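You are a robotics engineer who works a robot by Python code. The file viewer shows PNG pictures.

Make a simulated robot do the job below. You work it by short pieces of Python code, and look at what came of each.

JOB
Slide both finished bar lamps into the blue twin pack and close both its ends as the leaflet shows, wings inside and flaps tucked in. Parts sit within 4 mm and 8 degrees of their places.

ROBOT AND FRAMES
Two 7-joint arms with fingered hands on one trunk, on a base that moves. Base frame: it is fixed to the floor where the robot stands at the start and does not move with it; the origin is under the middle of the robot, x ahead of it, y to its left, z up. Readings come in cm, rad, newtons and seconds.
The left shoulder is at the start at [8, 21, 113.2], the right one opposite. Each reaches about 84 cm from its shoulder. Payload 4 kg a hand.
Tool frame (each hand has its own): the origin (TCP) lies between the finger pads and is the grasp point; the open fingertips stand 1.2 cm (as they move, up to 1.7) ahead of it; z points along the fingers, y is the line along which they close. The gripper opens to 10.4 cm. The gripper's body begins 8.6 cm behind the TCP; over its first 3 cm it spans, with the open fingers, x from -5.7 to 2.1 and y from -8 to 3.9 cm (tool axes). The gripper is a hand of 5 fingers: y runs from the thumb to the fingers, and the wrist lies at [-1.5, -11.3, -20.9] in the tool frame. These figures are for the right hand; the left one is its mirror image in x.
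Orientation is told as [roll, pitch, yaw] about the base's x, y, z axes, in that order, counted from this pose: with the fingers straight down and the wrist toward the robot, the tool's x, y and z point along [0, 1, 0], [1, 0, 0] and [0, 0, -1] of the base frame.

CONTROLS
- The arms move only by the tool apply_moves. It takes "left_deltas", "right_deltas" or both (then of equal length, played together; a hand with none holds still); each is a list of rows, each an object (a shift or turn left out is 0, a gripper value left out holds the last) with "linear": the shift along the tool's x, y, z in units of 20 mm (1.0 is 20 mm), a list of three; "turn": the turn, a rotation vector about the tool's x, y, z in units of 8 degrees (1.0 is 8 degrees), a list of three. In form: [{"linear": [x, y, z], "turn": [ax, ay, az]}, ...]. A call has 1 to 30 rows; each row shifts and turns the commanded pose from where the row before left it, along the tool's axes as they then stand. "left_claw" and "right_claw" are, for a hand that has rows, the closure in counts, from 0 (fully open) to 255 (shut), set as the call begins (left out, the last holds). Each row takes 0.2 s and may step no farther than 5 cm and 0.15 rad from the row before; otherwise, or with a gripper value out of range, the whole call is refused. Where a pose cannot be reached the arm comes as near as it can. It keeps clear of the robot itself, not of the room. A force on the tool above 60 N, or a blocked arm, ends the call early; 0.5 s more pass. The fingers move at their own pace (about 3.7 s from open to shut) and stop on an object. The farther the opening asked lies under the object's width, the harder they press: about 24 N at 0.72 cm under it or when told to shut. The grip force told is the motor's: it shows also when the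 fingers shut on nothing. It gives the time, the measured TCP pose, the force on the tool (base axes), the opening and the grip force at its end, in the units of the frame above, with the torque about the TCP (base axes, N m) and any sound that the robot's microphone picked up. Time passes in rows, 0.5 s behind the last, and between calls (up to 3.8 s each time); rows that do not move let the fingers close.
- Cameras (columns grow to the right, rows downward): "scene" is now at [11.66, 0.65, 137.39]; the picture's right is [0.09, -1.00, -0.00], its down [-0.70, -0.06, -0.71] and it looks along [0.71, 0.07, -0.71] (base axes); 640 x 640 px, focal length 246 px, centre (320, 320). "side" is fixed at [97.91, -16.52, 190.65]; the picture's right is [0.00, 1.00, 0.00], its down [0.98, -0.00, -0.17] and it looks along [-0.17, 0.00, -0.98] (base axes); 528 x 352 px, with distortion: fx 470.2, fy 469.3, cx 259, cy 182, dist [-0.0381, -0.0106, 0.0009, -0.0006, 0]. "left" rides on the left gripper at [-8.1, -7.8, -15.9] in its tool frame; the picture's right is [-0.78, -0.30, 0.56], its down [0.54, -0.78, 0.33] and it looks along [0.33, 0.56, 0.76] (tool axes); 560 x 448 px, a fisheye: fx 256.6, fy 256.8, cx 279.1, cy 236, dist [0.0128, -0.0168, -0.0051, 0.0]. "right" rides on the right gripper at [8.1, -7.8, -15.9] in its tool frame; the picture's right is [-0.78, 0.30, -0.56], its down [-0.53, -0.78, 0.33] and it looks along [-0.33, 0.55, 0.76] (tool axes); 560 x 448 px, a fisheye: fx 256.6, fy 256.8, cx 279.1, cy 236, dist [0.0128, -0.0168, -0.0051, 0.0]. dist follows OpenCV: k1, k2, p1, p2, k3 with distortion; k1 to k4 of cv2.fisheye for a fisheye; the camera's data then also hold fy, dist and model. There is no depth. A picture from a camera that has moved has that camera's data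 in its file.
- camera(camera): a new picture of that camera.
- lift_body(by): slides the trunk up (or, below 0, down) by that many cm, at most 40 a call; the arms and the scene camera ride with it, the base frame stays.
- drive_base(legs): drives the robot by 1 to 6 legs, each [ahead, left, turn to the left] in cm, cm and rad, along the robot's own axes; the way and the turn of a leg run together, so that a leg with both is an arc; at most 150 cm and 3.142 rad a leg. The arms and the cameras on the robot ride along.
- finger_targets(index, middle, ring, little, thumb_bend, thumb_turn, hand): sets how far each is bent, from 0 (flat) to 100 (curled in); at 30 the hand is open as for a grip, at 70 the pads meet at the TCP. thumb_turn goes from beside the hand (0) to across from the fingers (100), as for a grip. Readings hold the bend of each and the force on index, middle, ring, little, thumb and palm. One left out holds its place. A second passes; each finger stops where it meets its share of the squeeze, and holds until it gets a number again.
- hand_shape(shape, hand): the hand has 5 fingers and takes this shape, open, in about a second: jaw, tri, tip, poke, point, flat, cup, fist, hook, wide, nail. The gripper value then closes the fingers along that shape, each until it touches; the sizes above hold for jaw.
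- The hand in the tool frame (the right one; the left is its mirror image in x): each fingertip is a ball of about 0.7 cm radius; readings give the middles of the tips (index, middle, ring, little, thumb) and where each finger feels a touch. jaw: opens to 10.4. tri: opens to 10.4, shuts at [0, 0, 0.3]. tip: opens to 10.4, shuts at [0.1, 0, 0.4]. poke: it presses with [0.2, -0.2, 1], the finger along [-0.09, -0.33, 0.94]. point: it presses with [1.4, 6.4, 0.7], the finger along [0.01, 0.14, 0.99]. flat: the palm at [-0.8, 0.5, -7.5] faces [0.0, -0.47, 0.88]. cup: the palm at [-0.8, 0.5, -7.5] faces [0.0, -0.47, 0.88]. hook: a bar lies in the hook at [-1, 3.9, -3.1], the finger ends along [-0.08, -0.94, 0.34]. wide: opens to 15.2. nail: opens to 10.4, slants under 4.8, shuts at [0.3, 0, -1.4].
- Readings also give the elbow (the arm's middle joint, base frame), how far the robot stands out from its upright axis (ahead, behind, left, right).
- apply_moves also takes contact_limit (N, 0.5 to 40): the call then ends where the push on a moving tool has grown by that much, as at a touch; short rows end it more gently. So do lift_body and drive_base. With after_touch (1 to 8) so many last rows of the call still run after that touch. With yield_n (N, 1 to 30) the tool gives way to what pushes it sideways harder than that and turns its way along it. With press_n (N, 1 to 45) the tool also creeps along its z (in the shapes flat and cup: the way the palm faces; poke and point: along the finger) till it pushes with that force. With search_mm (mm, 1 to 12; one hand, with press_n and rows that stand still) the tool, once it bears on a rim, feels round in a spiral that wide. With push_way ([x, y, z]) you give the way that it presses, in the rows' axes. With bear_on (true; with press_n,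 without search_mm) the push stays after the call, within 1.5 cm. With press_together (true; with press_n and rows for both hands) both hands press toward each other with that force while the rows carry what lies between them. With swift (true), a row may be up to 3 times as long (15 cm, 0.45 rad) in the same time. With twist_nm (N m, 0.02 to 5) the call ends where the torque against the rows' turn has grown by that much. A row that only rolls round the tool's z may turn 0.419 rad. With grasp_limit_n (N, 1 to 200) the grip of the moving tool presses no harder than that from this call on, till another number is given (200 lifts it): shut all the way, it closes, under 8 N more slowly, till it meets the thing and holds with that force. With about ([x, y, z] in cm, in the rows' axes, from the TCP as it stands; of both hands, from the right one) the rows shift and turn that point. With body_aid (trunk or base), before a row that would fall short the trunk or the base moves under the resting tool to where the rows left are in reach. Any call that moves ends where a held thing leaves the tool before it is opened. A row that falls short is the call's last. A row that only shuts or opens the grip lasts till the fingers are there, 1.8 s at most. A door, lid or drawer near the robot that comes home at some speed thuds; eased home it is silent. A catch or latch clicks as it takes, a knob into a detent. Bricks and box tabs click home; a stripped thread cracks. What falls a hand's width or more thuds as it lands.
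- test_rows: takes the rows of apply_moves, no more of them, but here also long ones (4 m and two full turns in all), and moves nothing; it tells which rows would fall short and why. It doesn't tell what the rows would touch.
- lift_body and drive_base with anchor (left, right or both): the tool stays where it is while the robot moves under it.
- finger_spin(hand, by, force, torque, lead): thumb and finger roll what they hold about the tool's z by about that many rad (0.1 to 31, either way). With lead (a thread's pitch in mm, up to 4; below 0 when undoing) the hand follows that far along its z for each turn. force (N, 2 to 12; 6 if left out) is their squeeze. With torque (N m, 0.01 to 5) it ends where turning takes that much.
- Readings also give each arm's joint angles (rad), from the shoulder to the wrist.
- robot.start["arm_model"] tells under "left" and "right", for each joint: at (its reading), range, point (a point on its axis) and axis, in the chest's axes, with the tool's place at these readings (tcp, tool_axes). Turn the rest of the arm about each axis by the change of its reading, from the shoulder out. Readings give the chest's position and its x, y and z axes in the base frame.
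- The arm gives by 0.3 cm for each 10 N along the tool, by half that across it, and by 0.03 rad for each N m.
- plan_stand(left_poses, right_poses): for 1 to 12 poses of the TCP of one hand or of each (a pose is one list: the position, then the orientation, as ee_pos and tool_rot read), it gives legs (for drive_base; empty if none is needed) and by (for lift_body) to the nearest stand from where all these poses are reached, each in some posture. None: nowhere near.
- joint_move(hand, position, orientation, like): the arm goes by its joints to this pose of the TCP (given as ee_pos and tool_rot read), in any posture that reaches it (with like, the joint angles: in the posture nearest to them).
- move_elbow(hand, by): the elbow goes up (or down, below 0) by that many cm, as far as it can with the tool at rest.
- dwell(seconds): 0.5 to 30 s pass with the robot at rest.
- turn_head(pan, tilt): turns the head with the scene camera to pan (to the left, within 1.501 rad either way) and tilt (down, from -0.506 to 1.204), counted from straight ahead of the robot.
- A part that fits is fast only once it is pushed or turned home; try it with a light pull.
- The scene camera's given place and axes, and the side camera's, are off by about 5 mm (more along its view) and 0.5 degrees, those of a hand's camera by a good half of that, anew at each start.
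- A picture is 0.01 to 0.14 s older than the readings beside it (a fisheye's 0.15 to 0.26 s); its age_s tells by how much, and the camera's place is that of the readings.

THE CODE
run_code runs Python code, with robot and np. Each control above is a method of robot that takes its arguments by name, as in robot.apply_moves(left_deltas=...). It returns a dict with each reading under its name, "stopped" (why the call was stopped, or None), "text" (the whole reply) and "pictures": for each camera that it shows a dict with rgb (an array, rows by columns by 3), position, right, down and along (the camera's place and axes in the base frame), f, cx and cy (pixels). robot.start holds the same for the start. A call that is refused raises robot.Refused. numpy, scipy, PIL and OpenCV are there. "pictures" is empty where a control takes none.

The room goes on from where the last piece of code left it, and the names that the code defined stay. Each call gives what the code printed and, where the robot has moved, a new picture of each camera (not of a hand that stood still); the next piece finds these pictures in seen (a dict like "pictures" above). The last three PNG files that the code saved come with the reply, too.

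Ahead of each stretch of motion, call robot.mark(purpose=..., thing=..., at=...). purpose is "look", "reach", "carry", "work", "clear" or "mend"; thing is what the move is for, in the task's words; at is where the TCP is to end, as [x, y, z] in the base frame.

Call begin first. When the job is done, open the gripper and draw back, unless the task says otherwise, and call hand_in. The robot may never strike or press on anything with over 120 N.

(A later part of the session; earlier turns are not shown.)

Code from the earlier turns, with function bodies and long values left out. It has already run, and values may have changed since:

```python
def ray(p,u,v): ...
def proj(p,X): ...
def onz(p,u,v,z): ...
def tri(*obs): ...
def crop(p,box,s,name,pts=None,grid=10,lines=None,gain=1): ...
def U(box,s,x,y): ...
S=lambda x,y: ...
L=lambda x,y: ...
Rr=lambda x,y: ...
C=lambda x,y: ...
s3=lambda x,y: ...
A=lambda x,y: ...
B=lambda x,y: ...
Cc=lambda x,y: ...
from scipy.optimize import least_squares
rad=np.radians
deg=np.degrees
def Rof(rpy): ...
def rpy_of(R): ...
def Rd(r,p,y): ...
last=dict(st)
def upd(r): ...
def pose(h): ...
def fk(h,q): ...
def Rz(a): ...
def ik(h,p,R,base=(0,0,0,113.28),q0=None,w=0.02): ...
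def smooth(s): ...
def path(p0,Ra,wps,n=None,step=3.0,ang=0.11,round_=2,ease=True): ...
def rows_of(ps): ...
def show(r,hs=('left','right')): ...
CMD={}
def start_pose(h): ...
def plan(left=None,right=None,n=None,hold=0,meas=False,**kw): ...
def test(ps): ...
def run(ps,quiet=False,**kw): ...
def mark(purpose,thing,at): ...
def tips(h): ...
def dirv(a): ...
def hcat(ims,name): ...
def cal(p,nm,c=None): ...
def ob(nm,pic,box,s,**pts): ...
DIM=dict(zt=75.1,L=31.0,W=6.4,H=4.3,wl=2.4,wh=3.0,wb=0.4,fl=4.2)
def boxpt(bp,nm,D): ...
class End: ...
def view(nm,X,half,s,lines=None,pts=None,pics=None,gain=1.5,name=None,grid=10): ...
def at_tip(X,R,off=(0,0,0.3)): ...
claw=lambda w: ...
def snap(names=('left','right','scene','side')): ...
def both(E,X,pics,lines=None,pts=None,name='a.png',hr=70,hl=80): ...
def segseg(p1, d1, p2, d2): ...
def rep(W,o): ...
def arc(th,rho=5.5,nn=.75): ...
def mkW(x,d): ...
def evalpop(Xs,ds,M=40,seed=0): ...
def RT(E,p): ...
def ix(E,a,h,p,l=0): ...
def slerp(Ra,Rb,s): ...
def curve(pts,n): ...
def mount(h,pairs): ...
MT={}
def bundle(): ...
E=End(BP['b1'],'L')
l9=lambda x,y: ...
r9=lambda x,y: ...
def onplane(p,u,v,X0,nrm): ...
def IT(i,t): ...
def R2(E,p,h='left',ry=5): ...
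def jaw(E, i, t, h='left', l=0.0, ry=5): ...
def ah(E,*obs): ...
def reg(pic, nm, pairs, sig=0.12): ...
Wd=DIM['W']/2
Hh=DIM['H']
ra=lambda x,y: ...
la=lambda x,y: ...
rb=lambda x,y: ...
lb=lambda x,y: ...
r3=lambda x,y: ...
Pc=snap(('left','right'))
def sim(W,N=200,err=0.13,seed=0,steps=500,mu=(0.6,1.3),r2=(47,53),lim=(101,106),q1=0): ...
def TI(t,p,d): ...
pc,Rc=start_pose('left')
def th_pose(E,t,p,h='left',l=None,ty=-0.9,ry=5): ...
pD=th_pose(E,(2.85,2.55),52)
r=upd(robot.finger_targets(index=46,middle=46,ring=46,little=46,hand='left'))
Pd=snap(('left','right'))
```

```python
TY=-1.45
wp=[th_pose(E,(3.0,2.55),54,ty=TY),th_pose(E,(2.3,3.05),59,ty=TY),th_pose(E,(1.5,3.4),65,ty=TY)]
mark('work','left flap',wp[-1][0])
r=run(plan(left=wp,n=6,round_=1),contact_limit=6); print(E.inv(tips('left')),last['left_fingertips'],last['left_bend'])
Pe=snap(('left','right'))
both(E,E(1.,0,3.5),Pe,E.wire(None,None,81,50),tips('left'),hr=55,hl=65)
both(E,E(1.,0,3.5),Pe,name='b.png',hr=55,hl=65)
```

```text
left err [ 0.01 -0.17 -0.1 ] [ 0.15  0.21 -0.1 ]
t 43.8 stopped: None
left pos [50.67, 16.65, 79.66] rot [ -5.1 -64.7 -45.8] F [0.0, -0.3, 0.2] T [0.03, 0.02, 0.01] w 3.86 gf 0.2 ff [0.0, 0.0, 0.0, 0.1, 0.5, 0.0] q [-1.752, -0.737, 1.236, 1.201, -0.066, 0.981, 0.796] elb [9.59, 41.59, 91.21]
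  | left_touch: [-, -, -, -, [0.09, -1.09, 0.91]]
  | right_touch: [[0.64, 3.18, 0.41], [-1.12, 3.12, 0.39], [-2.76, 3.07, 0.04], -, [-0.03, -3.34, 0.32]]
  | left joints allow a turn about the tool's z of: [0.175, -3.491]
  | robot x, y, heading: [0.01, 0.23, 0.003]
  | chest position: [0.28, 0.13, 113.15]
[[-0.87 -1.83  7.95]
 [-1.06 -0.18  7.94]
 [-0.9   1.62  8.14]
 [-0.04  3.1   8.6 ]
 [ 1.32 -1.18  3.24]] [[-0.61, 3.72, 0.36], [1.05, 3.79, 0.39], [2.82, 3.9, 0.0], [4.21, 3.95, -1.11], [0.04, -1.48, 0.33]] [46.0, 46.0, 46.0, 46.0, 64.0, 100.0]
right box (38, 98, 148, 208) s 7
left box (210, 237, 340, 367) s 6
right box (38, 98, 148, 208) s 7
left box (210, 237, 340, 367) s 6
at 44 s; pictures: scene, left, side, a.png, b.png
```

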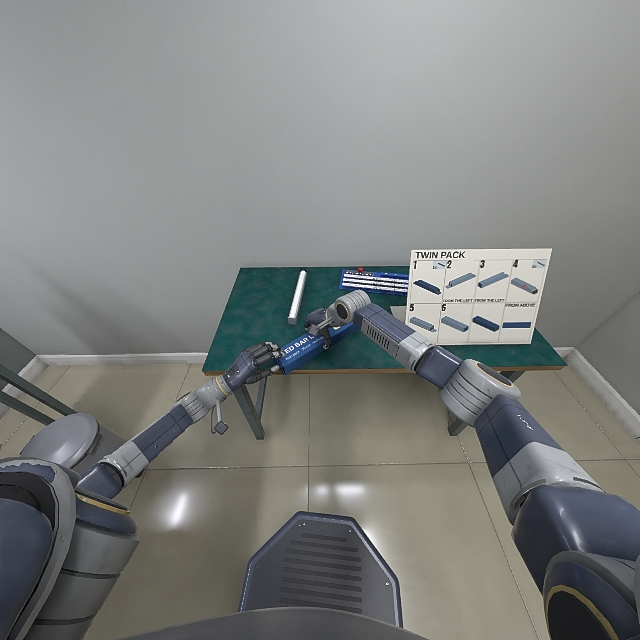

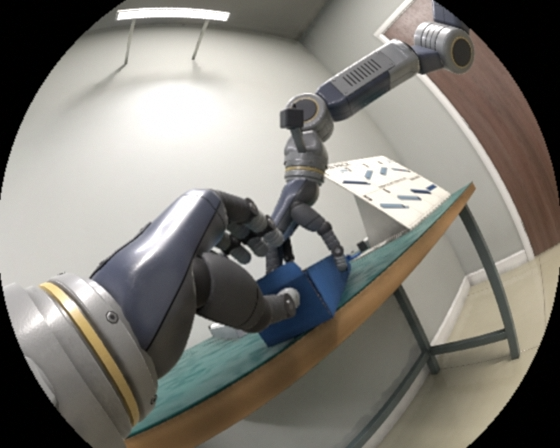

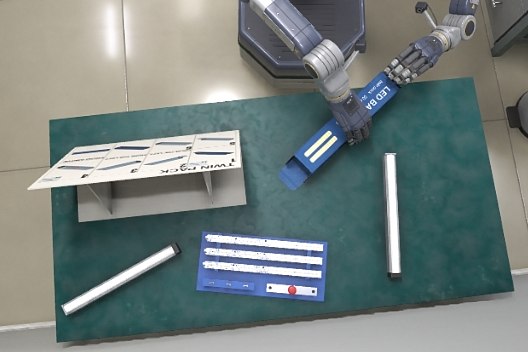

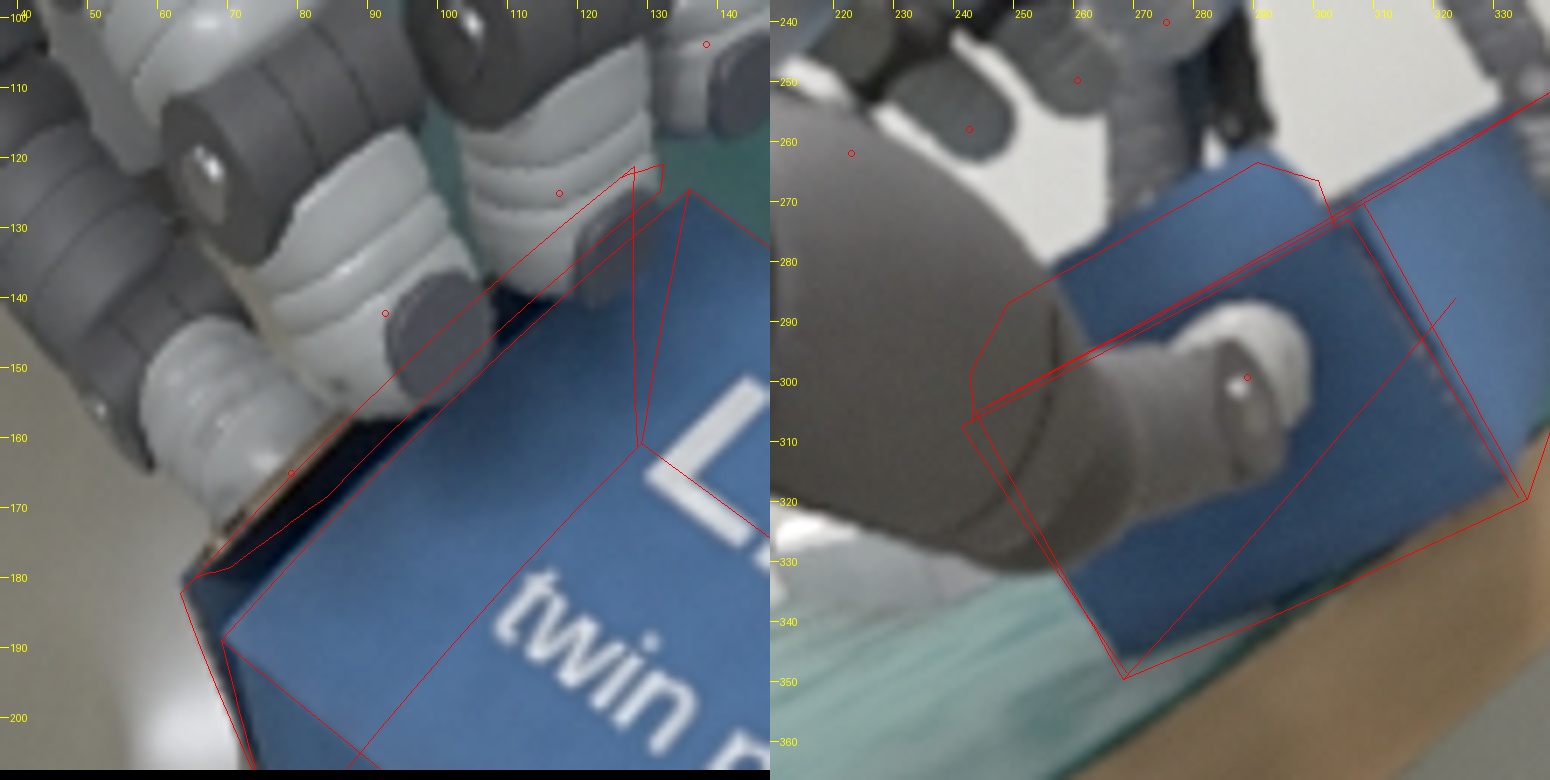

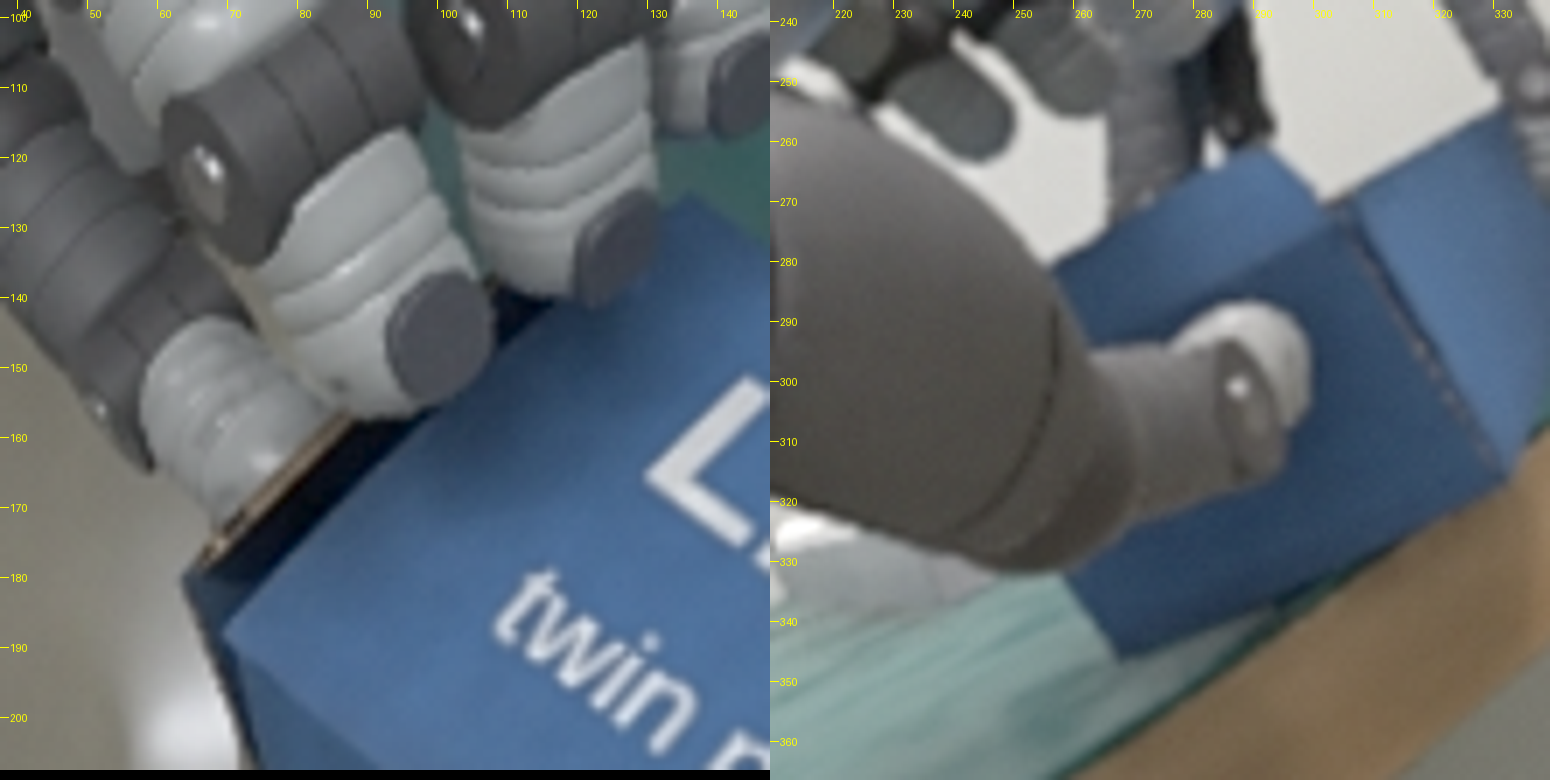

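```python
def toolcam(h,p,R):
    q=cal(MT[h],h); q.update(position=p+R@q['position'],right=R@q['right'],down=R@q['down'],along=R@q['along']); return q
def hand_reg(h,pairs,sig=.15):
    p,R=pose(h)
    if h in CMD: p=(p+CMD[h][0])/2; R=slerp(R,CMD[h][1],.3)
    f=lambda x:np.r_[np.concatenate([(proj(toolcam(h,p+x,R),X)[0]-uv)/.5 for X,uv in pairs]),x/sig]
    x=least_squares(f,np.zeros(3)).x; return p+x,R,x
eR,x=reg(Pe['right'],'right',[(E(0,-Wd,Hh),U((38,98),7,222,632)),(E(0,Wd,Hh),U((38,98),7,690,193))]); print(x)
ph,Rh,x=hand_reg('left',[(E(0,-Wd,Hh),U((210,237),6,1356-770,194))]); print('hand shift',x, 'vs cmd',E.inv(ph)-E.inv(CMD['left'][0])); eL=toolcam('left',ph,Rh)
re=lambda x,y:(eR,*U((38,98),7,x,y)); le=lambda x,y:(eL,*U((210,237),6,x-770,y))
print('crease',ah(E,re(180,578),le(1338,225)),'tip',ah(E,re(290,470),le(1150,213)))
print('bottom',E.inv(onplane(*le(1510,482),E(.2,0,0),E.a)),E.inv(onplane(*le(1120,660),E(.2,0,0),E.a)))
print(E.inv(np.array(last['left_fingertips'])@Rh.T+ph))
print('index by right cam',E.inv(onz(*re(392,322),DIM['zt']+8.0)),'thumb',E.inv(onz(*re(268,455),DIM['zt']+3.3)))
```

```text
[-0.01 -0.08  0.06]
hand shift [-0.06 -0.1  -0.08] vs cmd [-0.09 -0.17 -0.13]
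crease [0.86 4.21] tip [0.05 5.56]
bottom [ 0.2  -3.22  0.19] [0.2  3.01 0.16]
[[-0.83 -1.88  7.93]
 [-1.02 -0.23  7.91]
 [-0.86  1.56  8.11]
 [ 0.01  3.05  8.58]
 [ 1.35 -1.23  3.21]]
index by right cam [-1.  -1.9  8. ] thumb [ 1.62 -1.25  3.3 ]
at 44 s; pictures: none, as the robot has not moved
```

```python
for pm,ta in((65,(1.45,3.25)),(69,(1.45,3.4))):
    W=[TI((3.0,2.5),52,5),TI(ta,pm,5),TI(ta,pm,2.4),TI((1.9,3.25),56,2.4),TI((2.55,2.65),51,2.4),TI((2.05,2.8),51,2.4),TI((1.6,3.3),51,2.4),TI((.95,3.5),51,2.4)]
    rep(W,sim(W,q1=55,r2=(38,46),err=.1))
```

```text
[-0.66  7.78 65.    5.  ] t1=78.00/81.45/84.87 t2=38.53/41.74/45.69 ta=-0.37/-0.08/0.20 th=1.16/1.23/1.31 s=1.59/1.62/1.66 fi=0.00/0.00/0.00 ft=0.16/0.26/0.35 fe=0.00/0.00/0.00
[ 0.44  5.43 65.    2.4 ] t1=79.91/82.90/86.07 t2=46.00/51.96/60.09 ta=-0.68/-0.45/-0.21 th=0.88/1.03/1.15 s=0.89/1.16/1.40 fi=0.00/0.23/0.50 ft=0.00/0.00/0.29 fe=0.00/0.00/0.00
[ 0.56  5.24 56.    2.4 ] t1=74.64/77.69/80.66 t2=63.78/68.96/75.99 ta=-0.52/-0.29/-0.04 th=0.56/0.73/0.84 s=0.83/1.13/1.38 fi=0.42/0.65/1.10 ft=0.00/0.00/0.00 fe=0.00/0.00/0.00
[ 1.04  4.52 51.    2.4 ] t1=62.72/66.42/68.97 t2=100.67/104.28/106.49 ta=0.04/0.23/0.48 th=-0.21/-0.15/-0.07 s=0.70/0.95/1.16 fi=1.11/3.32/6.82 ft=0.00/0.00/0.00 fe=0.00/0.00/0.00
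[ 0.54  4.67 51.    2.4 ] t1=70.14/73.74/76.35 t2=96.50/102.97/105.88 ta=-0.45/-0.27/-0.01 th=-0.24/-0.14/0.03 s=0.64/0.89/1.13 fi=0.86/1.91/5.43 ft=0.00/0.00/0.00 fe=0.00/0.00/0.04
[ 0.09  5.17 51.    2.4 ] t1=76.10/79.12/82.10 t2=91.69/95.30/97.10 ta=-0.84/-0.63/-0.44 th=0.01/0.01/0.02 s=0.87/1.02/1.12 fi=0.00/0.00/0.00 ft=0.00/0.49/0.76 fe=0.52/0.69/0.85
[-0.56  5.37 51.    2.4 ] t1=86.30/90.02/93.26 t2=81.92/87.08/90.06 ta=-1.62/-1.41/-1.19 th=0.01/0.01/0.01 s=0.79/0.84/0.89 fi=0.00/0.00/0.00 ft=0.24/0.39/0.64 fe=0.41/0.54/0.69
ok 0.965 fmax [3.71 8.9 ]
[-0.34  8.07 69.    5.  ] t1=78.42/81.75/85.01 t2=38.64/41.89/45.78 ta=-0.39/-0.11/0.16 th=1.15/1.23/1.30 s=1.59/1.62/1.66 fi=0.00/0.00/0.00 ft=0.19/0.31/0.40 fe=0.00/0.00/0.00
[ 0.59  5.64 69.    2.4 ] t1=78.90/81.82/84.90 t2=40.49/44.69/49.86 ta=-0.41/-0.18/0.02 th=1.10/1.19/1.26 s=1.20/1.40/1.58 fi=0.00/0.03/0.22 ft=0.11/0.31/0.39 fe=0.00/0.00/0.00
[ 0.56  5.24 56.    2.4 ] t1=72.10/75.17/78.29 t2=68.25/74.61/80.53 ta=-0.39/-0.14/0.07 th=0.46/0.61/0.75 s=1.04/1.27/1.46 fi=0.44/0.70/1.10 ft=0.00/0.00/0.18 fe=0.00/0.00/0.00
[ 1.04  4.52 51.    2.4 ] t1=60.30/63.97/67.41 t2=101.35/104.47/106.72 ta=0.19/0.40/0.61 th=-0.22/-0.16/-0.08 s=0.96/1.12/1.30 fi=1.02/3.20/6.51 ft=0.00/0.00/0.00 fe=0.00/0.00/0.00
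[ 0.54  4.67 51.    2.4 ] t1=67.68/71.29/74.67 t2=97.41/103.28/106.10 ta=-0.32/-0.11/0.10 th=-0.22/-0.14/0.01 s=0.90/1.05/1.25 fi=0.88/1.87/5.06 ft=0.00/0.00/0.22 fe=0.00/0.00/0.00
[ 0.09  5.17 51.    2.4 ] t1=75.65/78.73/81.93 t2=90.44/95.41/97.09 ta=-0.82/-0.61/-0.39 th=0.01/0.01/0.03 s=0.96/1.04/1.16 fi=0.00/0.00/0.37 ft=0.32/0.55/0.80 fe=0.00/0.70/0.85
[-0.56  5.37 51.    2.4 ] t1=86.28/90.03/93.29 t2=79.12/87.00/89.88 ta=-1.63/-1.42/-1.17 th=0.01/0.01/0.04 s=0.79/0.84/0.94 fi=0.00/0.00/0.02 ft=0.24/0.39/0.68 fe=0.43/0.54/0.71
ok 0.95 fmax [3.22 6.96]
at 44 s; pictures: none, as the robot has not moved
```

```python
mark('work','left flap',pose('left')[0])
r=upd(robot.finger_targets(index=68,middle=68,ring=68,hand='left')); show(r,['left']); print(E.inv(tips('left')),last['left_fingertips'],last['left_bend'])
r=upd(robot.dwell(seconds=0.5)); print(last['left_fingertips'],last['left_bend'],last['left_finger forces'])
Pf=snap(('left','right'))
both(E,E(1.,0,3.5),Pf,E.wire(None,None,82,55),tips('left'),hr=55,hl=65)
```

```text
t 45.1 stopped: None
left pos [50.67, 16.64, 79.66] rot [ -5.1 -64.7 -45.7] F [-0.6, 0.6, 0.3] T [0.0, 0.02, 0.01] w 2.69 gf 0.3 ff [0.0, 0.0, 0.0, 0.0, 0.3, 0.0] q [-1.752, -0.737, 1.234, 1.201, -0.066, 0.979, 0.796] elb [9.59, 41.59, 91.21]
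  | left_touch: [-, -, -, -, [-0.03, -1.14, 0.81]]
  | right_touch: [[0.63, 3.19, 0.39], [-1.1, 3.14, 0.51], [-2.66, 3.1, 0.01], -, [-0.01, -3.37, 0.3]]
  | robot x, y, heading: [0.01, 0.23, 0.003]
  | chest position: [0.27, 0.13, 113.15]
[[-0.65 -1.95  6.86]
 [-0.92 -0.1   6.78]
 [-0.46  1.61  6.78]
 [ 0.06  3.24  8.67]
 [ 1.31 -1.19  3.24]] [[-0.7, 2.63, 0.63], [1.16, 2.67, 0.74], [2.83, 2.48, 0.18], [4.34, 3.97, -1.23], [0.04, -1.48, 0.33]] [53.0, 54.0, 55.0, 46.0, 64.0, 100.0]
[[-0.73, 1.83, 0.57], [1.09, 1.79, 0.59], [2.76, 1.82, 0.09], [4.34, 3.97, -1.23], [0.04, -1.48, 0.33]] [60.0, 60.0, 61.0, 46.0, 64.0, 100.0] [1.0, 0.5, 0.4, 0.0, 2.0, 0.0]
right box (38, 98, 148, 208) s 7
left box (212, 234, 342, 364) s 6
at 46 s; pictures: scene, left, side, a.png
```

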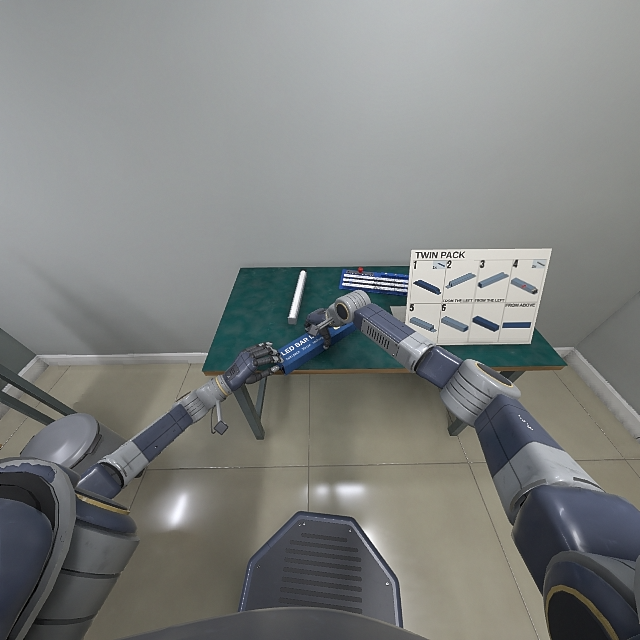

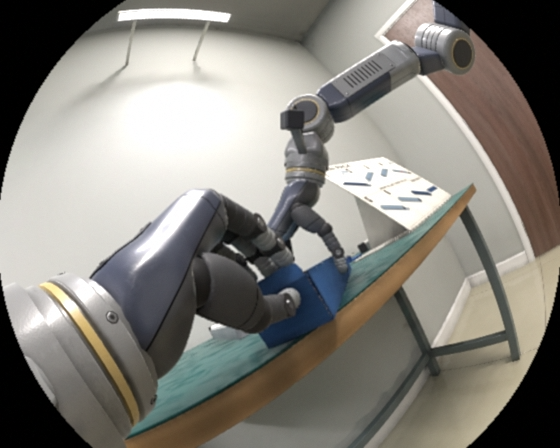

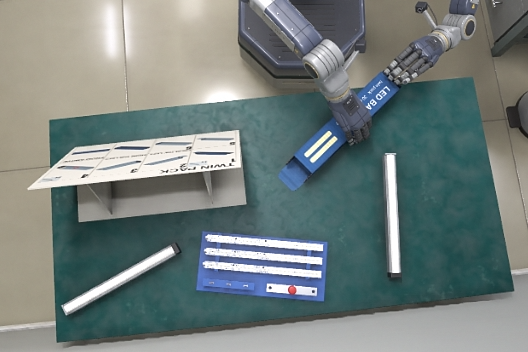

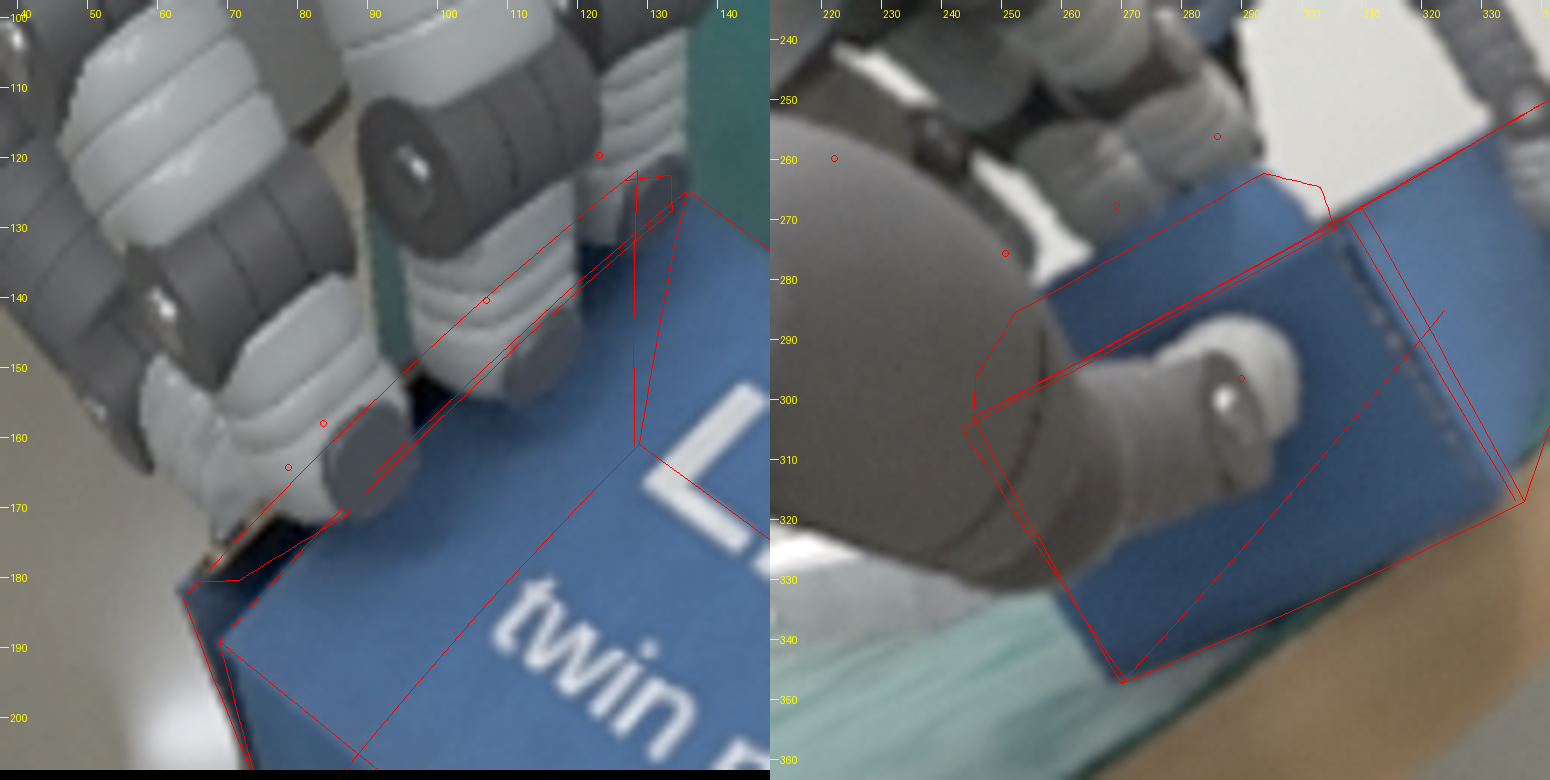

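```python
r=upd(robot.finger_targets(index=59,middle=59,ring=59,hand='left')); show(r,['left']); print(E.inv(tips('left')),last['left_fingertips'],last['left_bend'])
Pf=snap(('left','right'))
both(E,E(1.,0,3.5),Pf,E.wire(None,None,80,41),tips('left'),hr=55,hl=65)
```

```text
t 47.3 stopped: None
left pos [50.54, 16.69, 79.62] rot [ -5.2 -64.7 -45.7] F [-0.5, -0.1, 0.9] T [-0.03, 0.03, 0.0] w 2.14 gf 0.5 ff [0.2, 0.1, 0.0, 0.0, 0.5, 0.1] q [-1.751, -0.737, 1.234, 1.201, -0.066, 0.981, 0.796] elb [9.63, 41.54, 91.27]
  | left_touch: [-, -, -, -, [0.11, -1.27, 0.86]]
  | right_touch: [[0.6, 3.14, 0.38], [-1.11, 3.07, 0.35], [-2.64, 3.14, 0.0], -, [-0.01, -3.29, 0.36]]
  | robot x, y, heading: [0.01, 0.23, 0.003]
  | chest position: [0.28, 0.12, 113.15]
[[-0.17 -1.92  6.13]
 [-0.38 -0.23  6.25]
 [-0.17  1.51  6.34]
 [ 0.17  3.05  8.6 ]
 [ 1.63 -1.2   3.07]] [[-0.62, 1.86, 0.59], [1.08, 2.06, 0.58], [2.79, 2.05, 0.2], [4.21, 3.94, -1.21], [0.07, -1.68, 0.21]] [59.0, 59.0, 59.0, 46.0, 63.0, 100.0]
right box (38, 98, 148, 208) s 7
left box (212, 234, 342, 364) s 6
at 47 s; pictures: scene, left, side, a.png
```

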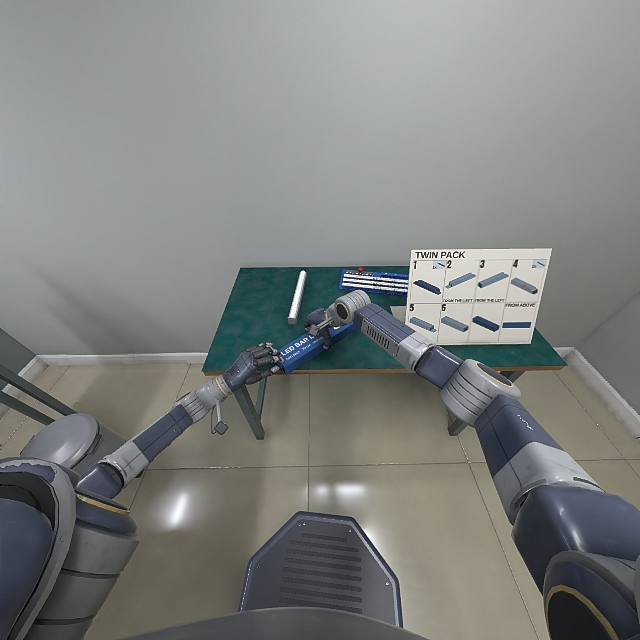

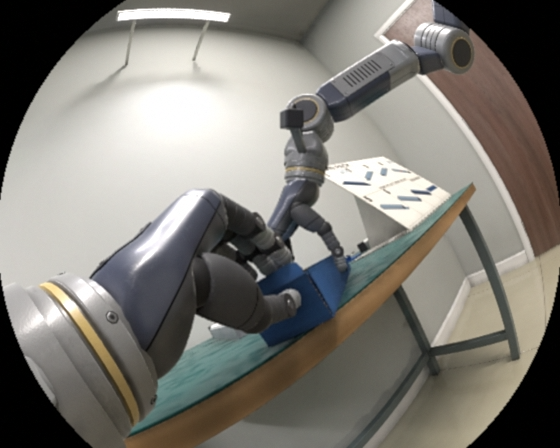

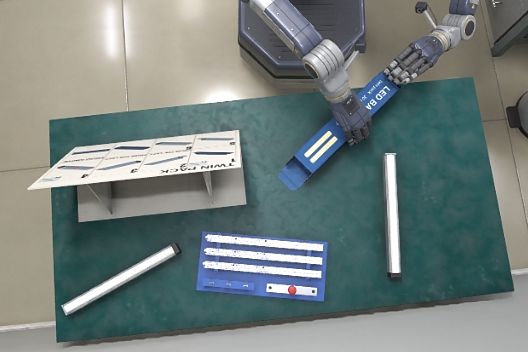

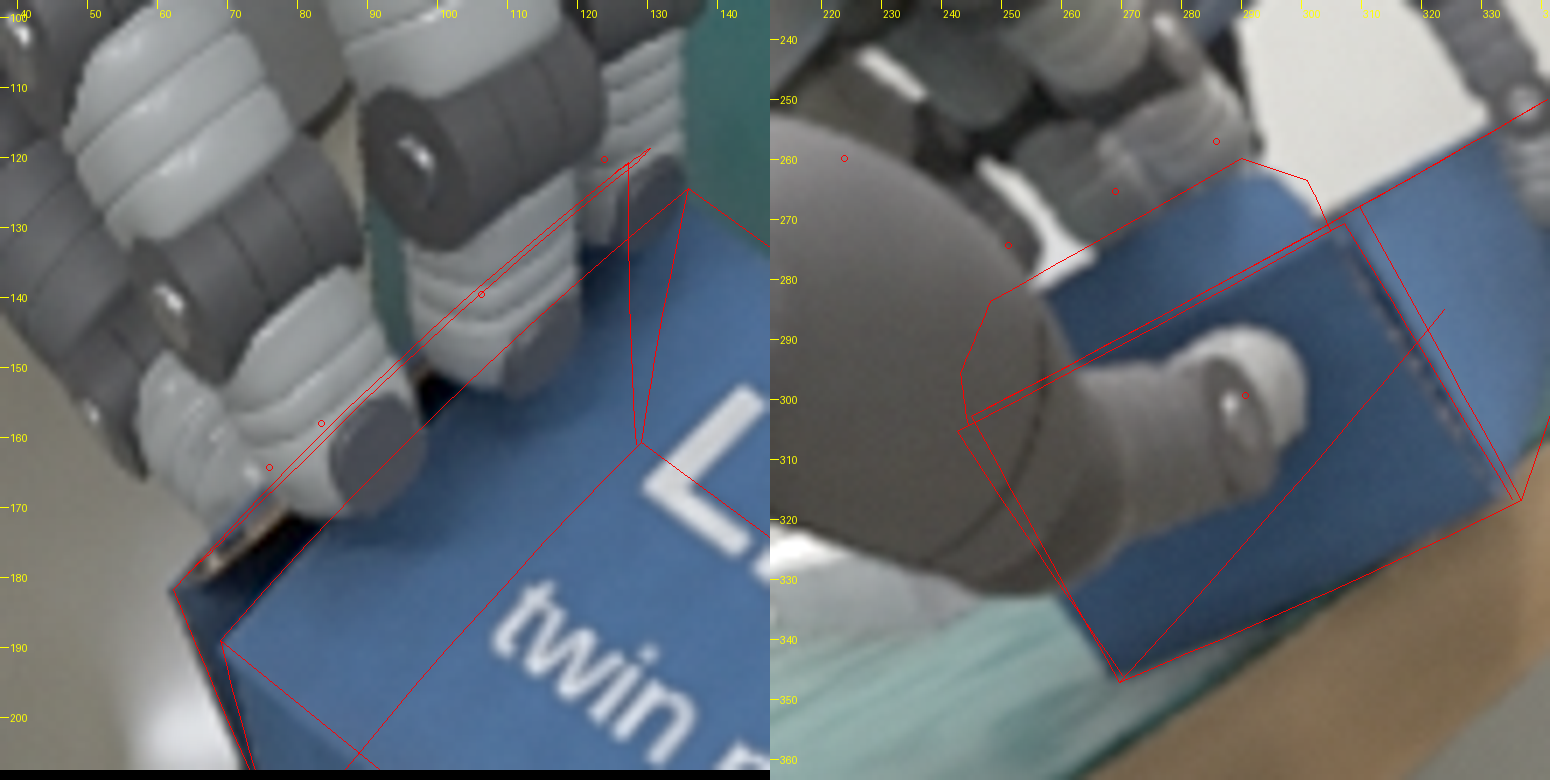

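```python
FT=np.array([0.5,1.98,0.57])
def f_pose(E,a,h,p,hand='left',l=-0.62,ft=None): return at_tip(E(a,l,h),R2(E,p,hand),FT if ft is None else ft)
pc,Rc=start_pose('left'); print('cmd F',E.inv(pc+Rc@FT),'meas',E.inv(pose('left')[0]+pose('left')[1]@FT))
K=[(-.1,6.5,70),(.5,6.35,78),(.45,5.75,77),(.45,5.2,75),(1.0,4.5,73),(.5,4.62,73),(.05,5.2,73),(-.45,6.0,73)]
W=[TI((3.0,2.5),52,5),(-.2,6.2,59.5,3.7)]+[(a,h,p-5.5,3.7) for a,h,p in K]
rep(W,sim(W,q1=55,r2=(40,48),err=.1))
test({'left':[(pc,Rc)]+[f_pose(E,*k) for k in K]});
```

```text
cmd F [-0.28 -0.63  6.36] meas [-0.29 -0.81  6.21]
[-0.2  6.2 59.5  3.7] t1=73.39/76.79/80.12 t2=40.39/43.64/47.59 ta=0.01/0.31/0.60 th=1.14/1.21/1.28 s=1.59/1.62/1.66 fi=0.00/0.00/0.00 ft=0.18/0.25/0.33 fe=0.00/0.00/0.00
[-0.1  6.5 64.5  3.7] t1=76.96/80.35/83.69 t2=40.37/43.62/47.54 ta=-0.31/-0.02/0.26 th=1.13/1.21/1.28 s=1.59/1.62/1.66 fi=0.00/0.00/0.00 ft=0.31/0.36/0.42 fe=0.00/0.00/0.00
[ 0.5   6.35 72.5   3.7 ] t1=73.46/76.91/80.43 t2=40.37/43.68/47.54 ta=-0.02/0.30/0.60 th=1.14/1.21/1.28 s=1.59/1.62/1.66 fi=0.00/0.00/0.00 ft=0.37/0.42/0.51 fe=0.00/0.00/0.00
[ 0.45  5.75 71.5   3.7 ] t1=67.37/71.55/77.93 t2=53.29/62.19/70.59 ta=-0.09/0.37/0.69 th=0.70/0.89/1.04 s=1.58/1.62/1.66 fi=0.32/0.81/1.14 ft=0.44/1.32/1.80 fe=0.00/0.00/0.00
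[ 0.45  5.2  69.5   3.7 ] t1=61.60/66.21/72.76 t2=79.63/86.48/93.50 ta=-0.04/0.41/0.74 th=0.13/0.32/0.48 s=1.56/1.61/1.66 fi=0.60/0.79/1.03 ft=0.00/0.57/1.01 fe=0.00/0.00/0.00
[ 1.   4.5 67.5  3.7] t1=40.23/54.84/62.21 t2=45.79/105.04/107.79 ta=0.57/1.05/3.29 th=-0.34/-0.25/0.16 s=1.48/1.61/1.66 fi=0.00/3.13/6.11 ft=0.00/0.00/0.16 fe=0.00/0.00/0.00
[ 0.5   4.62 67.5   3.7 ] t1=50.73/62.44/69.49 t2=46.11/104.51/107.21 ta=0.07/0.52/2.41 th=-0.24/-0.17/0.65 s=1.44/1.61/1.66 fi=0.00/2.61/5.48 ft=0.00/0.00/0.38 fe=0.00/0.00/0.00
[ 0.05  5.2  67.5   3.7 ] t1=67.02/71.02/78.79 t2=37.43/86.69/97.19 ta=-0.54/0.02/1.20 th=0.01/0.32/1.21 s=1.33/1.61/1.66 fi=0.00/0.76/1.14 ft=0.47/1.55/2.13 fe=0.00/0.00/1.02
[-0.45  6.   67.5   3.7 ] t1=81.76/87.80/93.94 t2=15.32/46.89/85.78 ta=-1.66/-0.78/0.34 th=0.01/1.09/1.48 s=0.67/1.61/1.66 fi=0.00/0.00/1.45 ft=0.41/1.42/2.87 fe=0.00/0.42/1.05
ok 0.21 fmax [3.31 6.31]
n 8 left hand would fall short: row 3 (row 3: joint 1 at its end (1 is at the shoulder); short by 0.5 cm and 0.017 rad; another posture of the arm reaches the last pose; with body_aid the robot looks for a place from which the rows are in reach)
left fingertips at the last pose, as now bent (base frame): [[51.1, 15.2, 80.8], [52.5, 16.2, 80.9], [53.5, 17.6, 80.9], [54.2, 19.1, 83.2], [50.7, 16.5, 77.4]]
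at 47 s; pictures: scene, side
```

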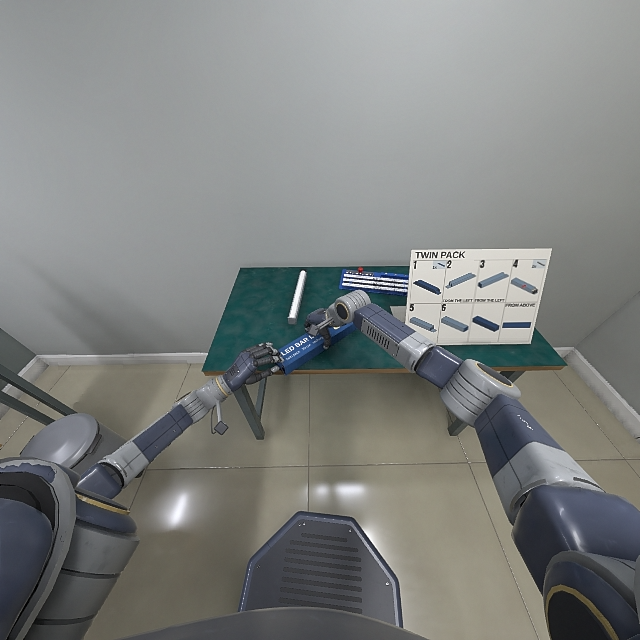

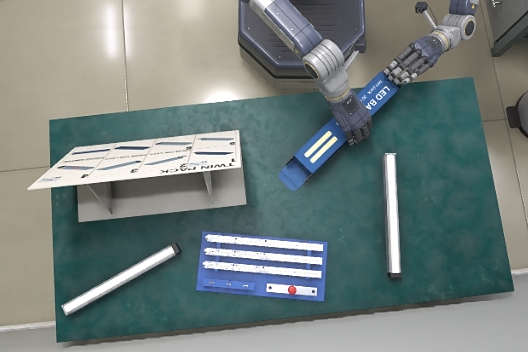

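```python
FT2=np.array([0.5,0.97,0.45])
K=[(.3,5.65,69),(.5,5.2,63),(.8,4.8,59),(1.03,4.5,57),(.54,4.65,57),(.09,5.17,57),(-.6,5.4,57)]
W=[TI((3.0,2.5),52,5),TI((1.27,3.75),66,3.7),TI((1.27,3.75),66.3,2.66)]+[(a,h,p-5.2,2.66) for a,h,p in K]
rep(W,sim(W,q1=55,r2=(40,48),err=.1))
pG=at_tip(E(1.27,-1.1,3.8),R2(E,71.5),(0.05,-1.68,0.22))
test({'left':[(pc,Rc),pG]+[f_pose(E,*k,ft=FT2) for k in K]});
```

```text
[-0.23  7.13 66.    3.7 ] t1=82.13/85.15/88.09 t2=40.55/43.91/47.88 ta=-0.71/-0.48/-0.24 th=1.08/1.17/1.25 s=1.59/1.62/1.66 fi=0.00/0.00/0.00 ft=0.11/0.41/0.56 fe=0.00/0.00/0.00
[ 0.2   6.19 66.3   2.66] t1=82.18/85.21/88.10 t2=40.29/43.62/47.55 ta=-0.71/-0.48/-0.23 th=1.09/1.17/1.25 s=1.59/1.62/1.66 fi=0.00/0.00/0.00 ft=0.29/0.33/0.40 fe=0.00/0.00/0.00
[ 0.3   5.65 63.8   2.66] t1=77.74/81.11/84.31 t2=48.33/54.35/61.17 ta=-0.55/-0.32/-0.13 th=0.88/1.01/1.12 s=1.33/1.52/1.63 fi=0.08/0.21/0.41 ft=0.20/0.29/0.42 fe=0.00/0.00/0.00
[ 0.5   5.2  57.8   2.66] t1=69.75/73.25/76.69 t2=73.90/80.45/85.63 ta=-0.32/-0.07/0.13 th=0.35/0.47/0.62 s=1.17/1.38/1.55 fi=0.48/0.68/1.78 ft=0.00/0.00/0.23 fe=0.00/0.00/0.67
[ 0.8   4.8  53.8   2.66] t1=62.76/66.36/69.88 t2=91.32/98.40/104.55 ta=0.03/0.27/0.48 th=-0.16/0.01/0.18 s=1.07/1.30/1.49 fi=0.80/1.02/2.39 ft=0.00/0.00/0.00 fe=0.00/0.00/0.00
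[ 1.03  4.5  51.8   2.66] t1=57.89/61.81/65.71 t2=102.20/104.83/107.09 ta=0.29/0.55/0.76 th=-0.24/-0.18/-0.11 s=1.10/1.29/1.46 fi=1.02/3.52/6.79 ft=0.00/0.00/0.00 fe=0.00/0.00/0.00
[ 0.54  4.65 51.8   2.66] t1=65.15/69.00/72.92 t2=99.34/103.83/106.45 ta=-0.20/0.05/0.26 th=-0.22/-0.14/-0.02 s=1.06/1.23/1.41 fi=0.81/2.17/5.22 ft=0.00/0.00/0.00 fe=0.00/0.00/0.00
[ 0.09  5.17 51.8   2.66] t1=72.30/75.83/79.04 t2=78.48/96.11/97.78 ta=-0.62/-0.38/-0.08 th=0.01/0.01/0.50 s=1.17/1.31/1.59 fi=0.00/0.00/0.86 ft=0.00/0.51/1.09 fe=0.00/0.67/0.87
[-0.6   5.4  51.8   2.66] t1=82.77/88.05/91.70 t2=63.53/87.08/90.84 ta=-1.52/-1.29/-0.75 th=0.01/0.01/0.75 s=0.94/1.01/1.64 fi=0.00/0.00/2.21 ft=0.25/0.49/2.71 fe=0.46/0.58/4.77
ok 0.7 fmax [3.53 6.85]
n 8 every row is in reach
left fingertips at the last pose, as now bent (base frame): [[51.7, 14.6, 81.0], [53.0, 15.7, 81.0], [54.1, 17.0, 81.1], [55.2, 18.1, 83.5], [50.6, 16.6, 78.1]]
at 47 s; pictures: scene, side
```

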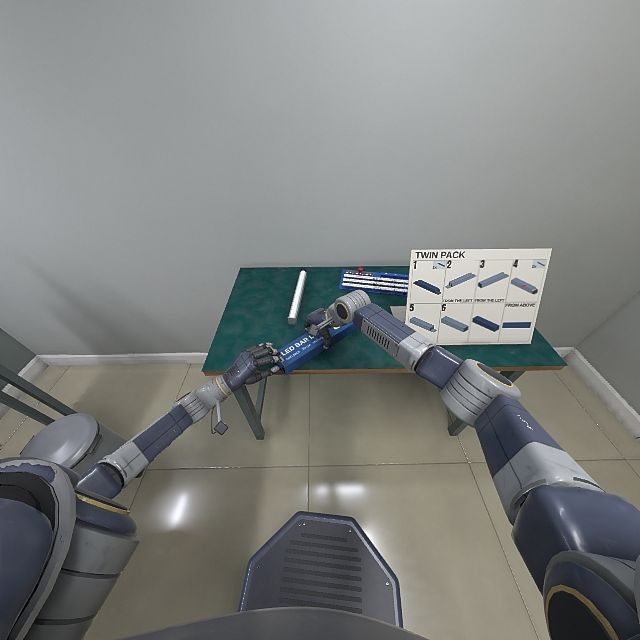

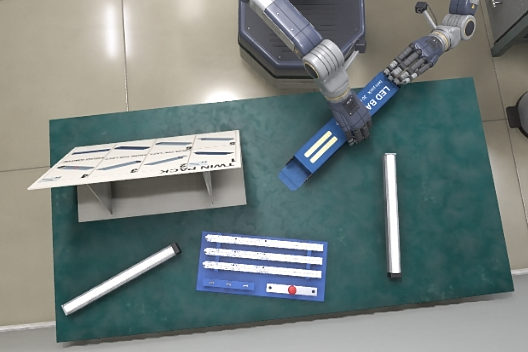

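```python
pG=at_tip(E(1.33,-1.1,3.72),R2(E,71.5),(0.05,-1.68,0.22))
mark('work','left flap',pG[0])
r=run(plan(left=[pG],n=3),contact_limit=6)
r=upd(robot.finger_targets(index=70,middle=70,ring=70,hand='left')); print(last['left_fingertips'],last['left_bend'],last['left_finger forces'])
r=upd(robot.dwell(seconds=0.6)); show(r,['left']); print(E.inv(tips('left')),last['left_fingertips'],last['left_bend'])
Pg=snap(('left','right'))
both(E,E(1.,0,3.5),Pg,E.wire(None,None,84,48),tips('left'),hr=55,hl=65)
both(E,E(1.,0,3.5),Pg,name='b.png',hr=55,hl=65)
```

```text
left err [-0.12 -0.01 -0.03] [ 0.13 -0.06  0.1 ]
t 48.3 stopped: None
left pos [50.58, 16.7, 80.29] rot [ -4.6 -71.4 -46.1] F [0.5, 0.2, -0.7] T [0.03, 0.0, 0.03] w 2.16 gf 0.6 ff [0.0, 0.0, 0.1, 0.0, 0.4, 0.1] q [-1.791, -0.674, 1.292, 1.108, -0.038, 1.119, 0.742] elb [10.22, 40.1, 90.57]
  | left_touch: [-, -, -, -, [0.46, -1.86, 1.14]]
  | right_touch: [[0.57, 3.23, 0.47], [-1.15, 3.03, 0.43], [-2.66, 3.1, 0.03], -, [-0.03, -3.29, 0.24]]
  | left joints allow a turn about the tool's z of: [0.175, -3.491]
  | robot x, y, heading: [0.01, 0.23, 0.003]
  | chest position: [0.28, 0.12, 113.15]
[[-0.57, 0.69, 0.41], [1.1, 0.82, 0.43], [2.65, 0.88, 0.02], [4.28, 4.03, -1.21], [0.07, -1.68, 0.21]] [70.0, 69.0, 69.0, 46.0, 63.0, 100.0] [0.1, 0.2, 0.0, 0.0, 0.3, 0.0]
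t 50.1 stopped: None
left pos [50.58, 16.68, 80.29] rot [ -4.6 -71.4 -46.1] F [0.2, 0.8, -0.1] T [0.01, 0.01, 0.02] w 0.98 gf 0.1 ff [0.1, 0.0, 0.0, 0.0, 0.3, 0.1] q [-1.791, -0.674, 1.292, 1.108, -0.038, 1.117, 0.744] elb [10.22, 40.1, 90.57]
  | right_touch: [[0.6, 3.16, 0.42], [-1.1, 3.07, 0.39], [-2.71, 3.12, 0.02], -, [0.02, -3.27, 0.31]]
  | robot x, y, heading: [0.01, 0.23, 0.003]
  | chest position: [0.28, 0.12, 113.15]
[[ 0.51 -1.84  5.89]
 [ 0.32 -0.18  5.96]
 [ 0.55  1.38  6.07]
 [ 0.58  3.13  9.44]
 [ 1.41 -1.18  3.69]] [[-0.57, 0.69, 0.41], [1.1, 0.82, 0.43], [2.63, 0.85, 0.04], [4.28, 4.03, -1.21], [0.07, -1.68, 0.21]] [70.0, 69.0, 70.0, 46.0, 63.0, 100.0]
right box (38, 98, 148, 208) s 7
left box (214, 242, 344, 372) s 6
right box (38, 98, 148, 208) s 7
left box (214, 242, 344, 372) s 6
at 50 s; pictures: scene, left, side, a.png, b.png
```

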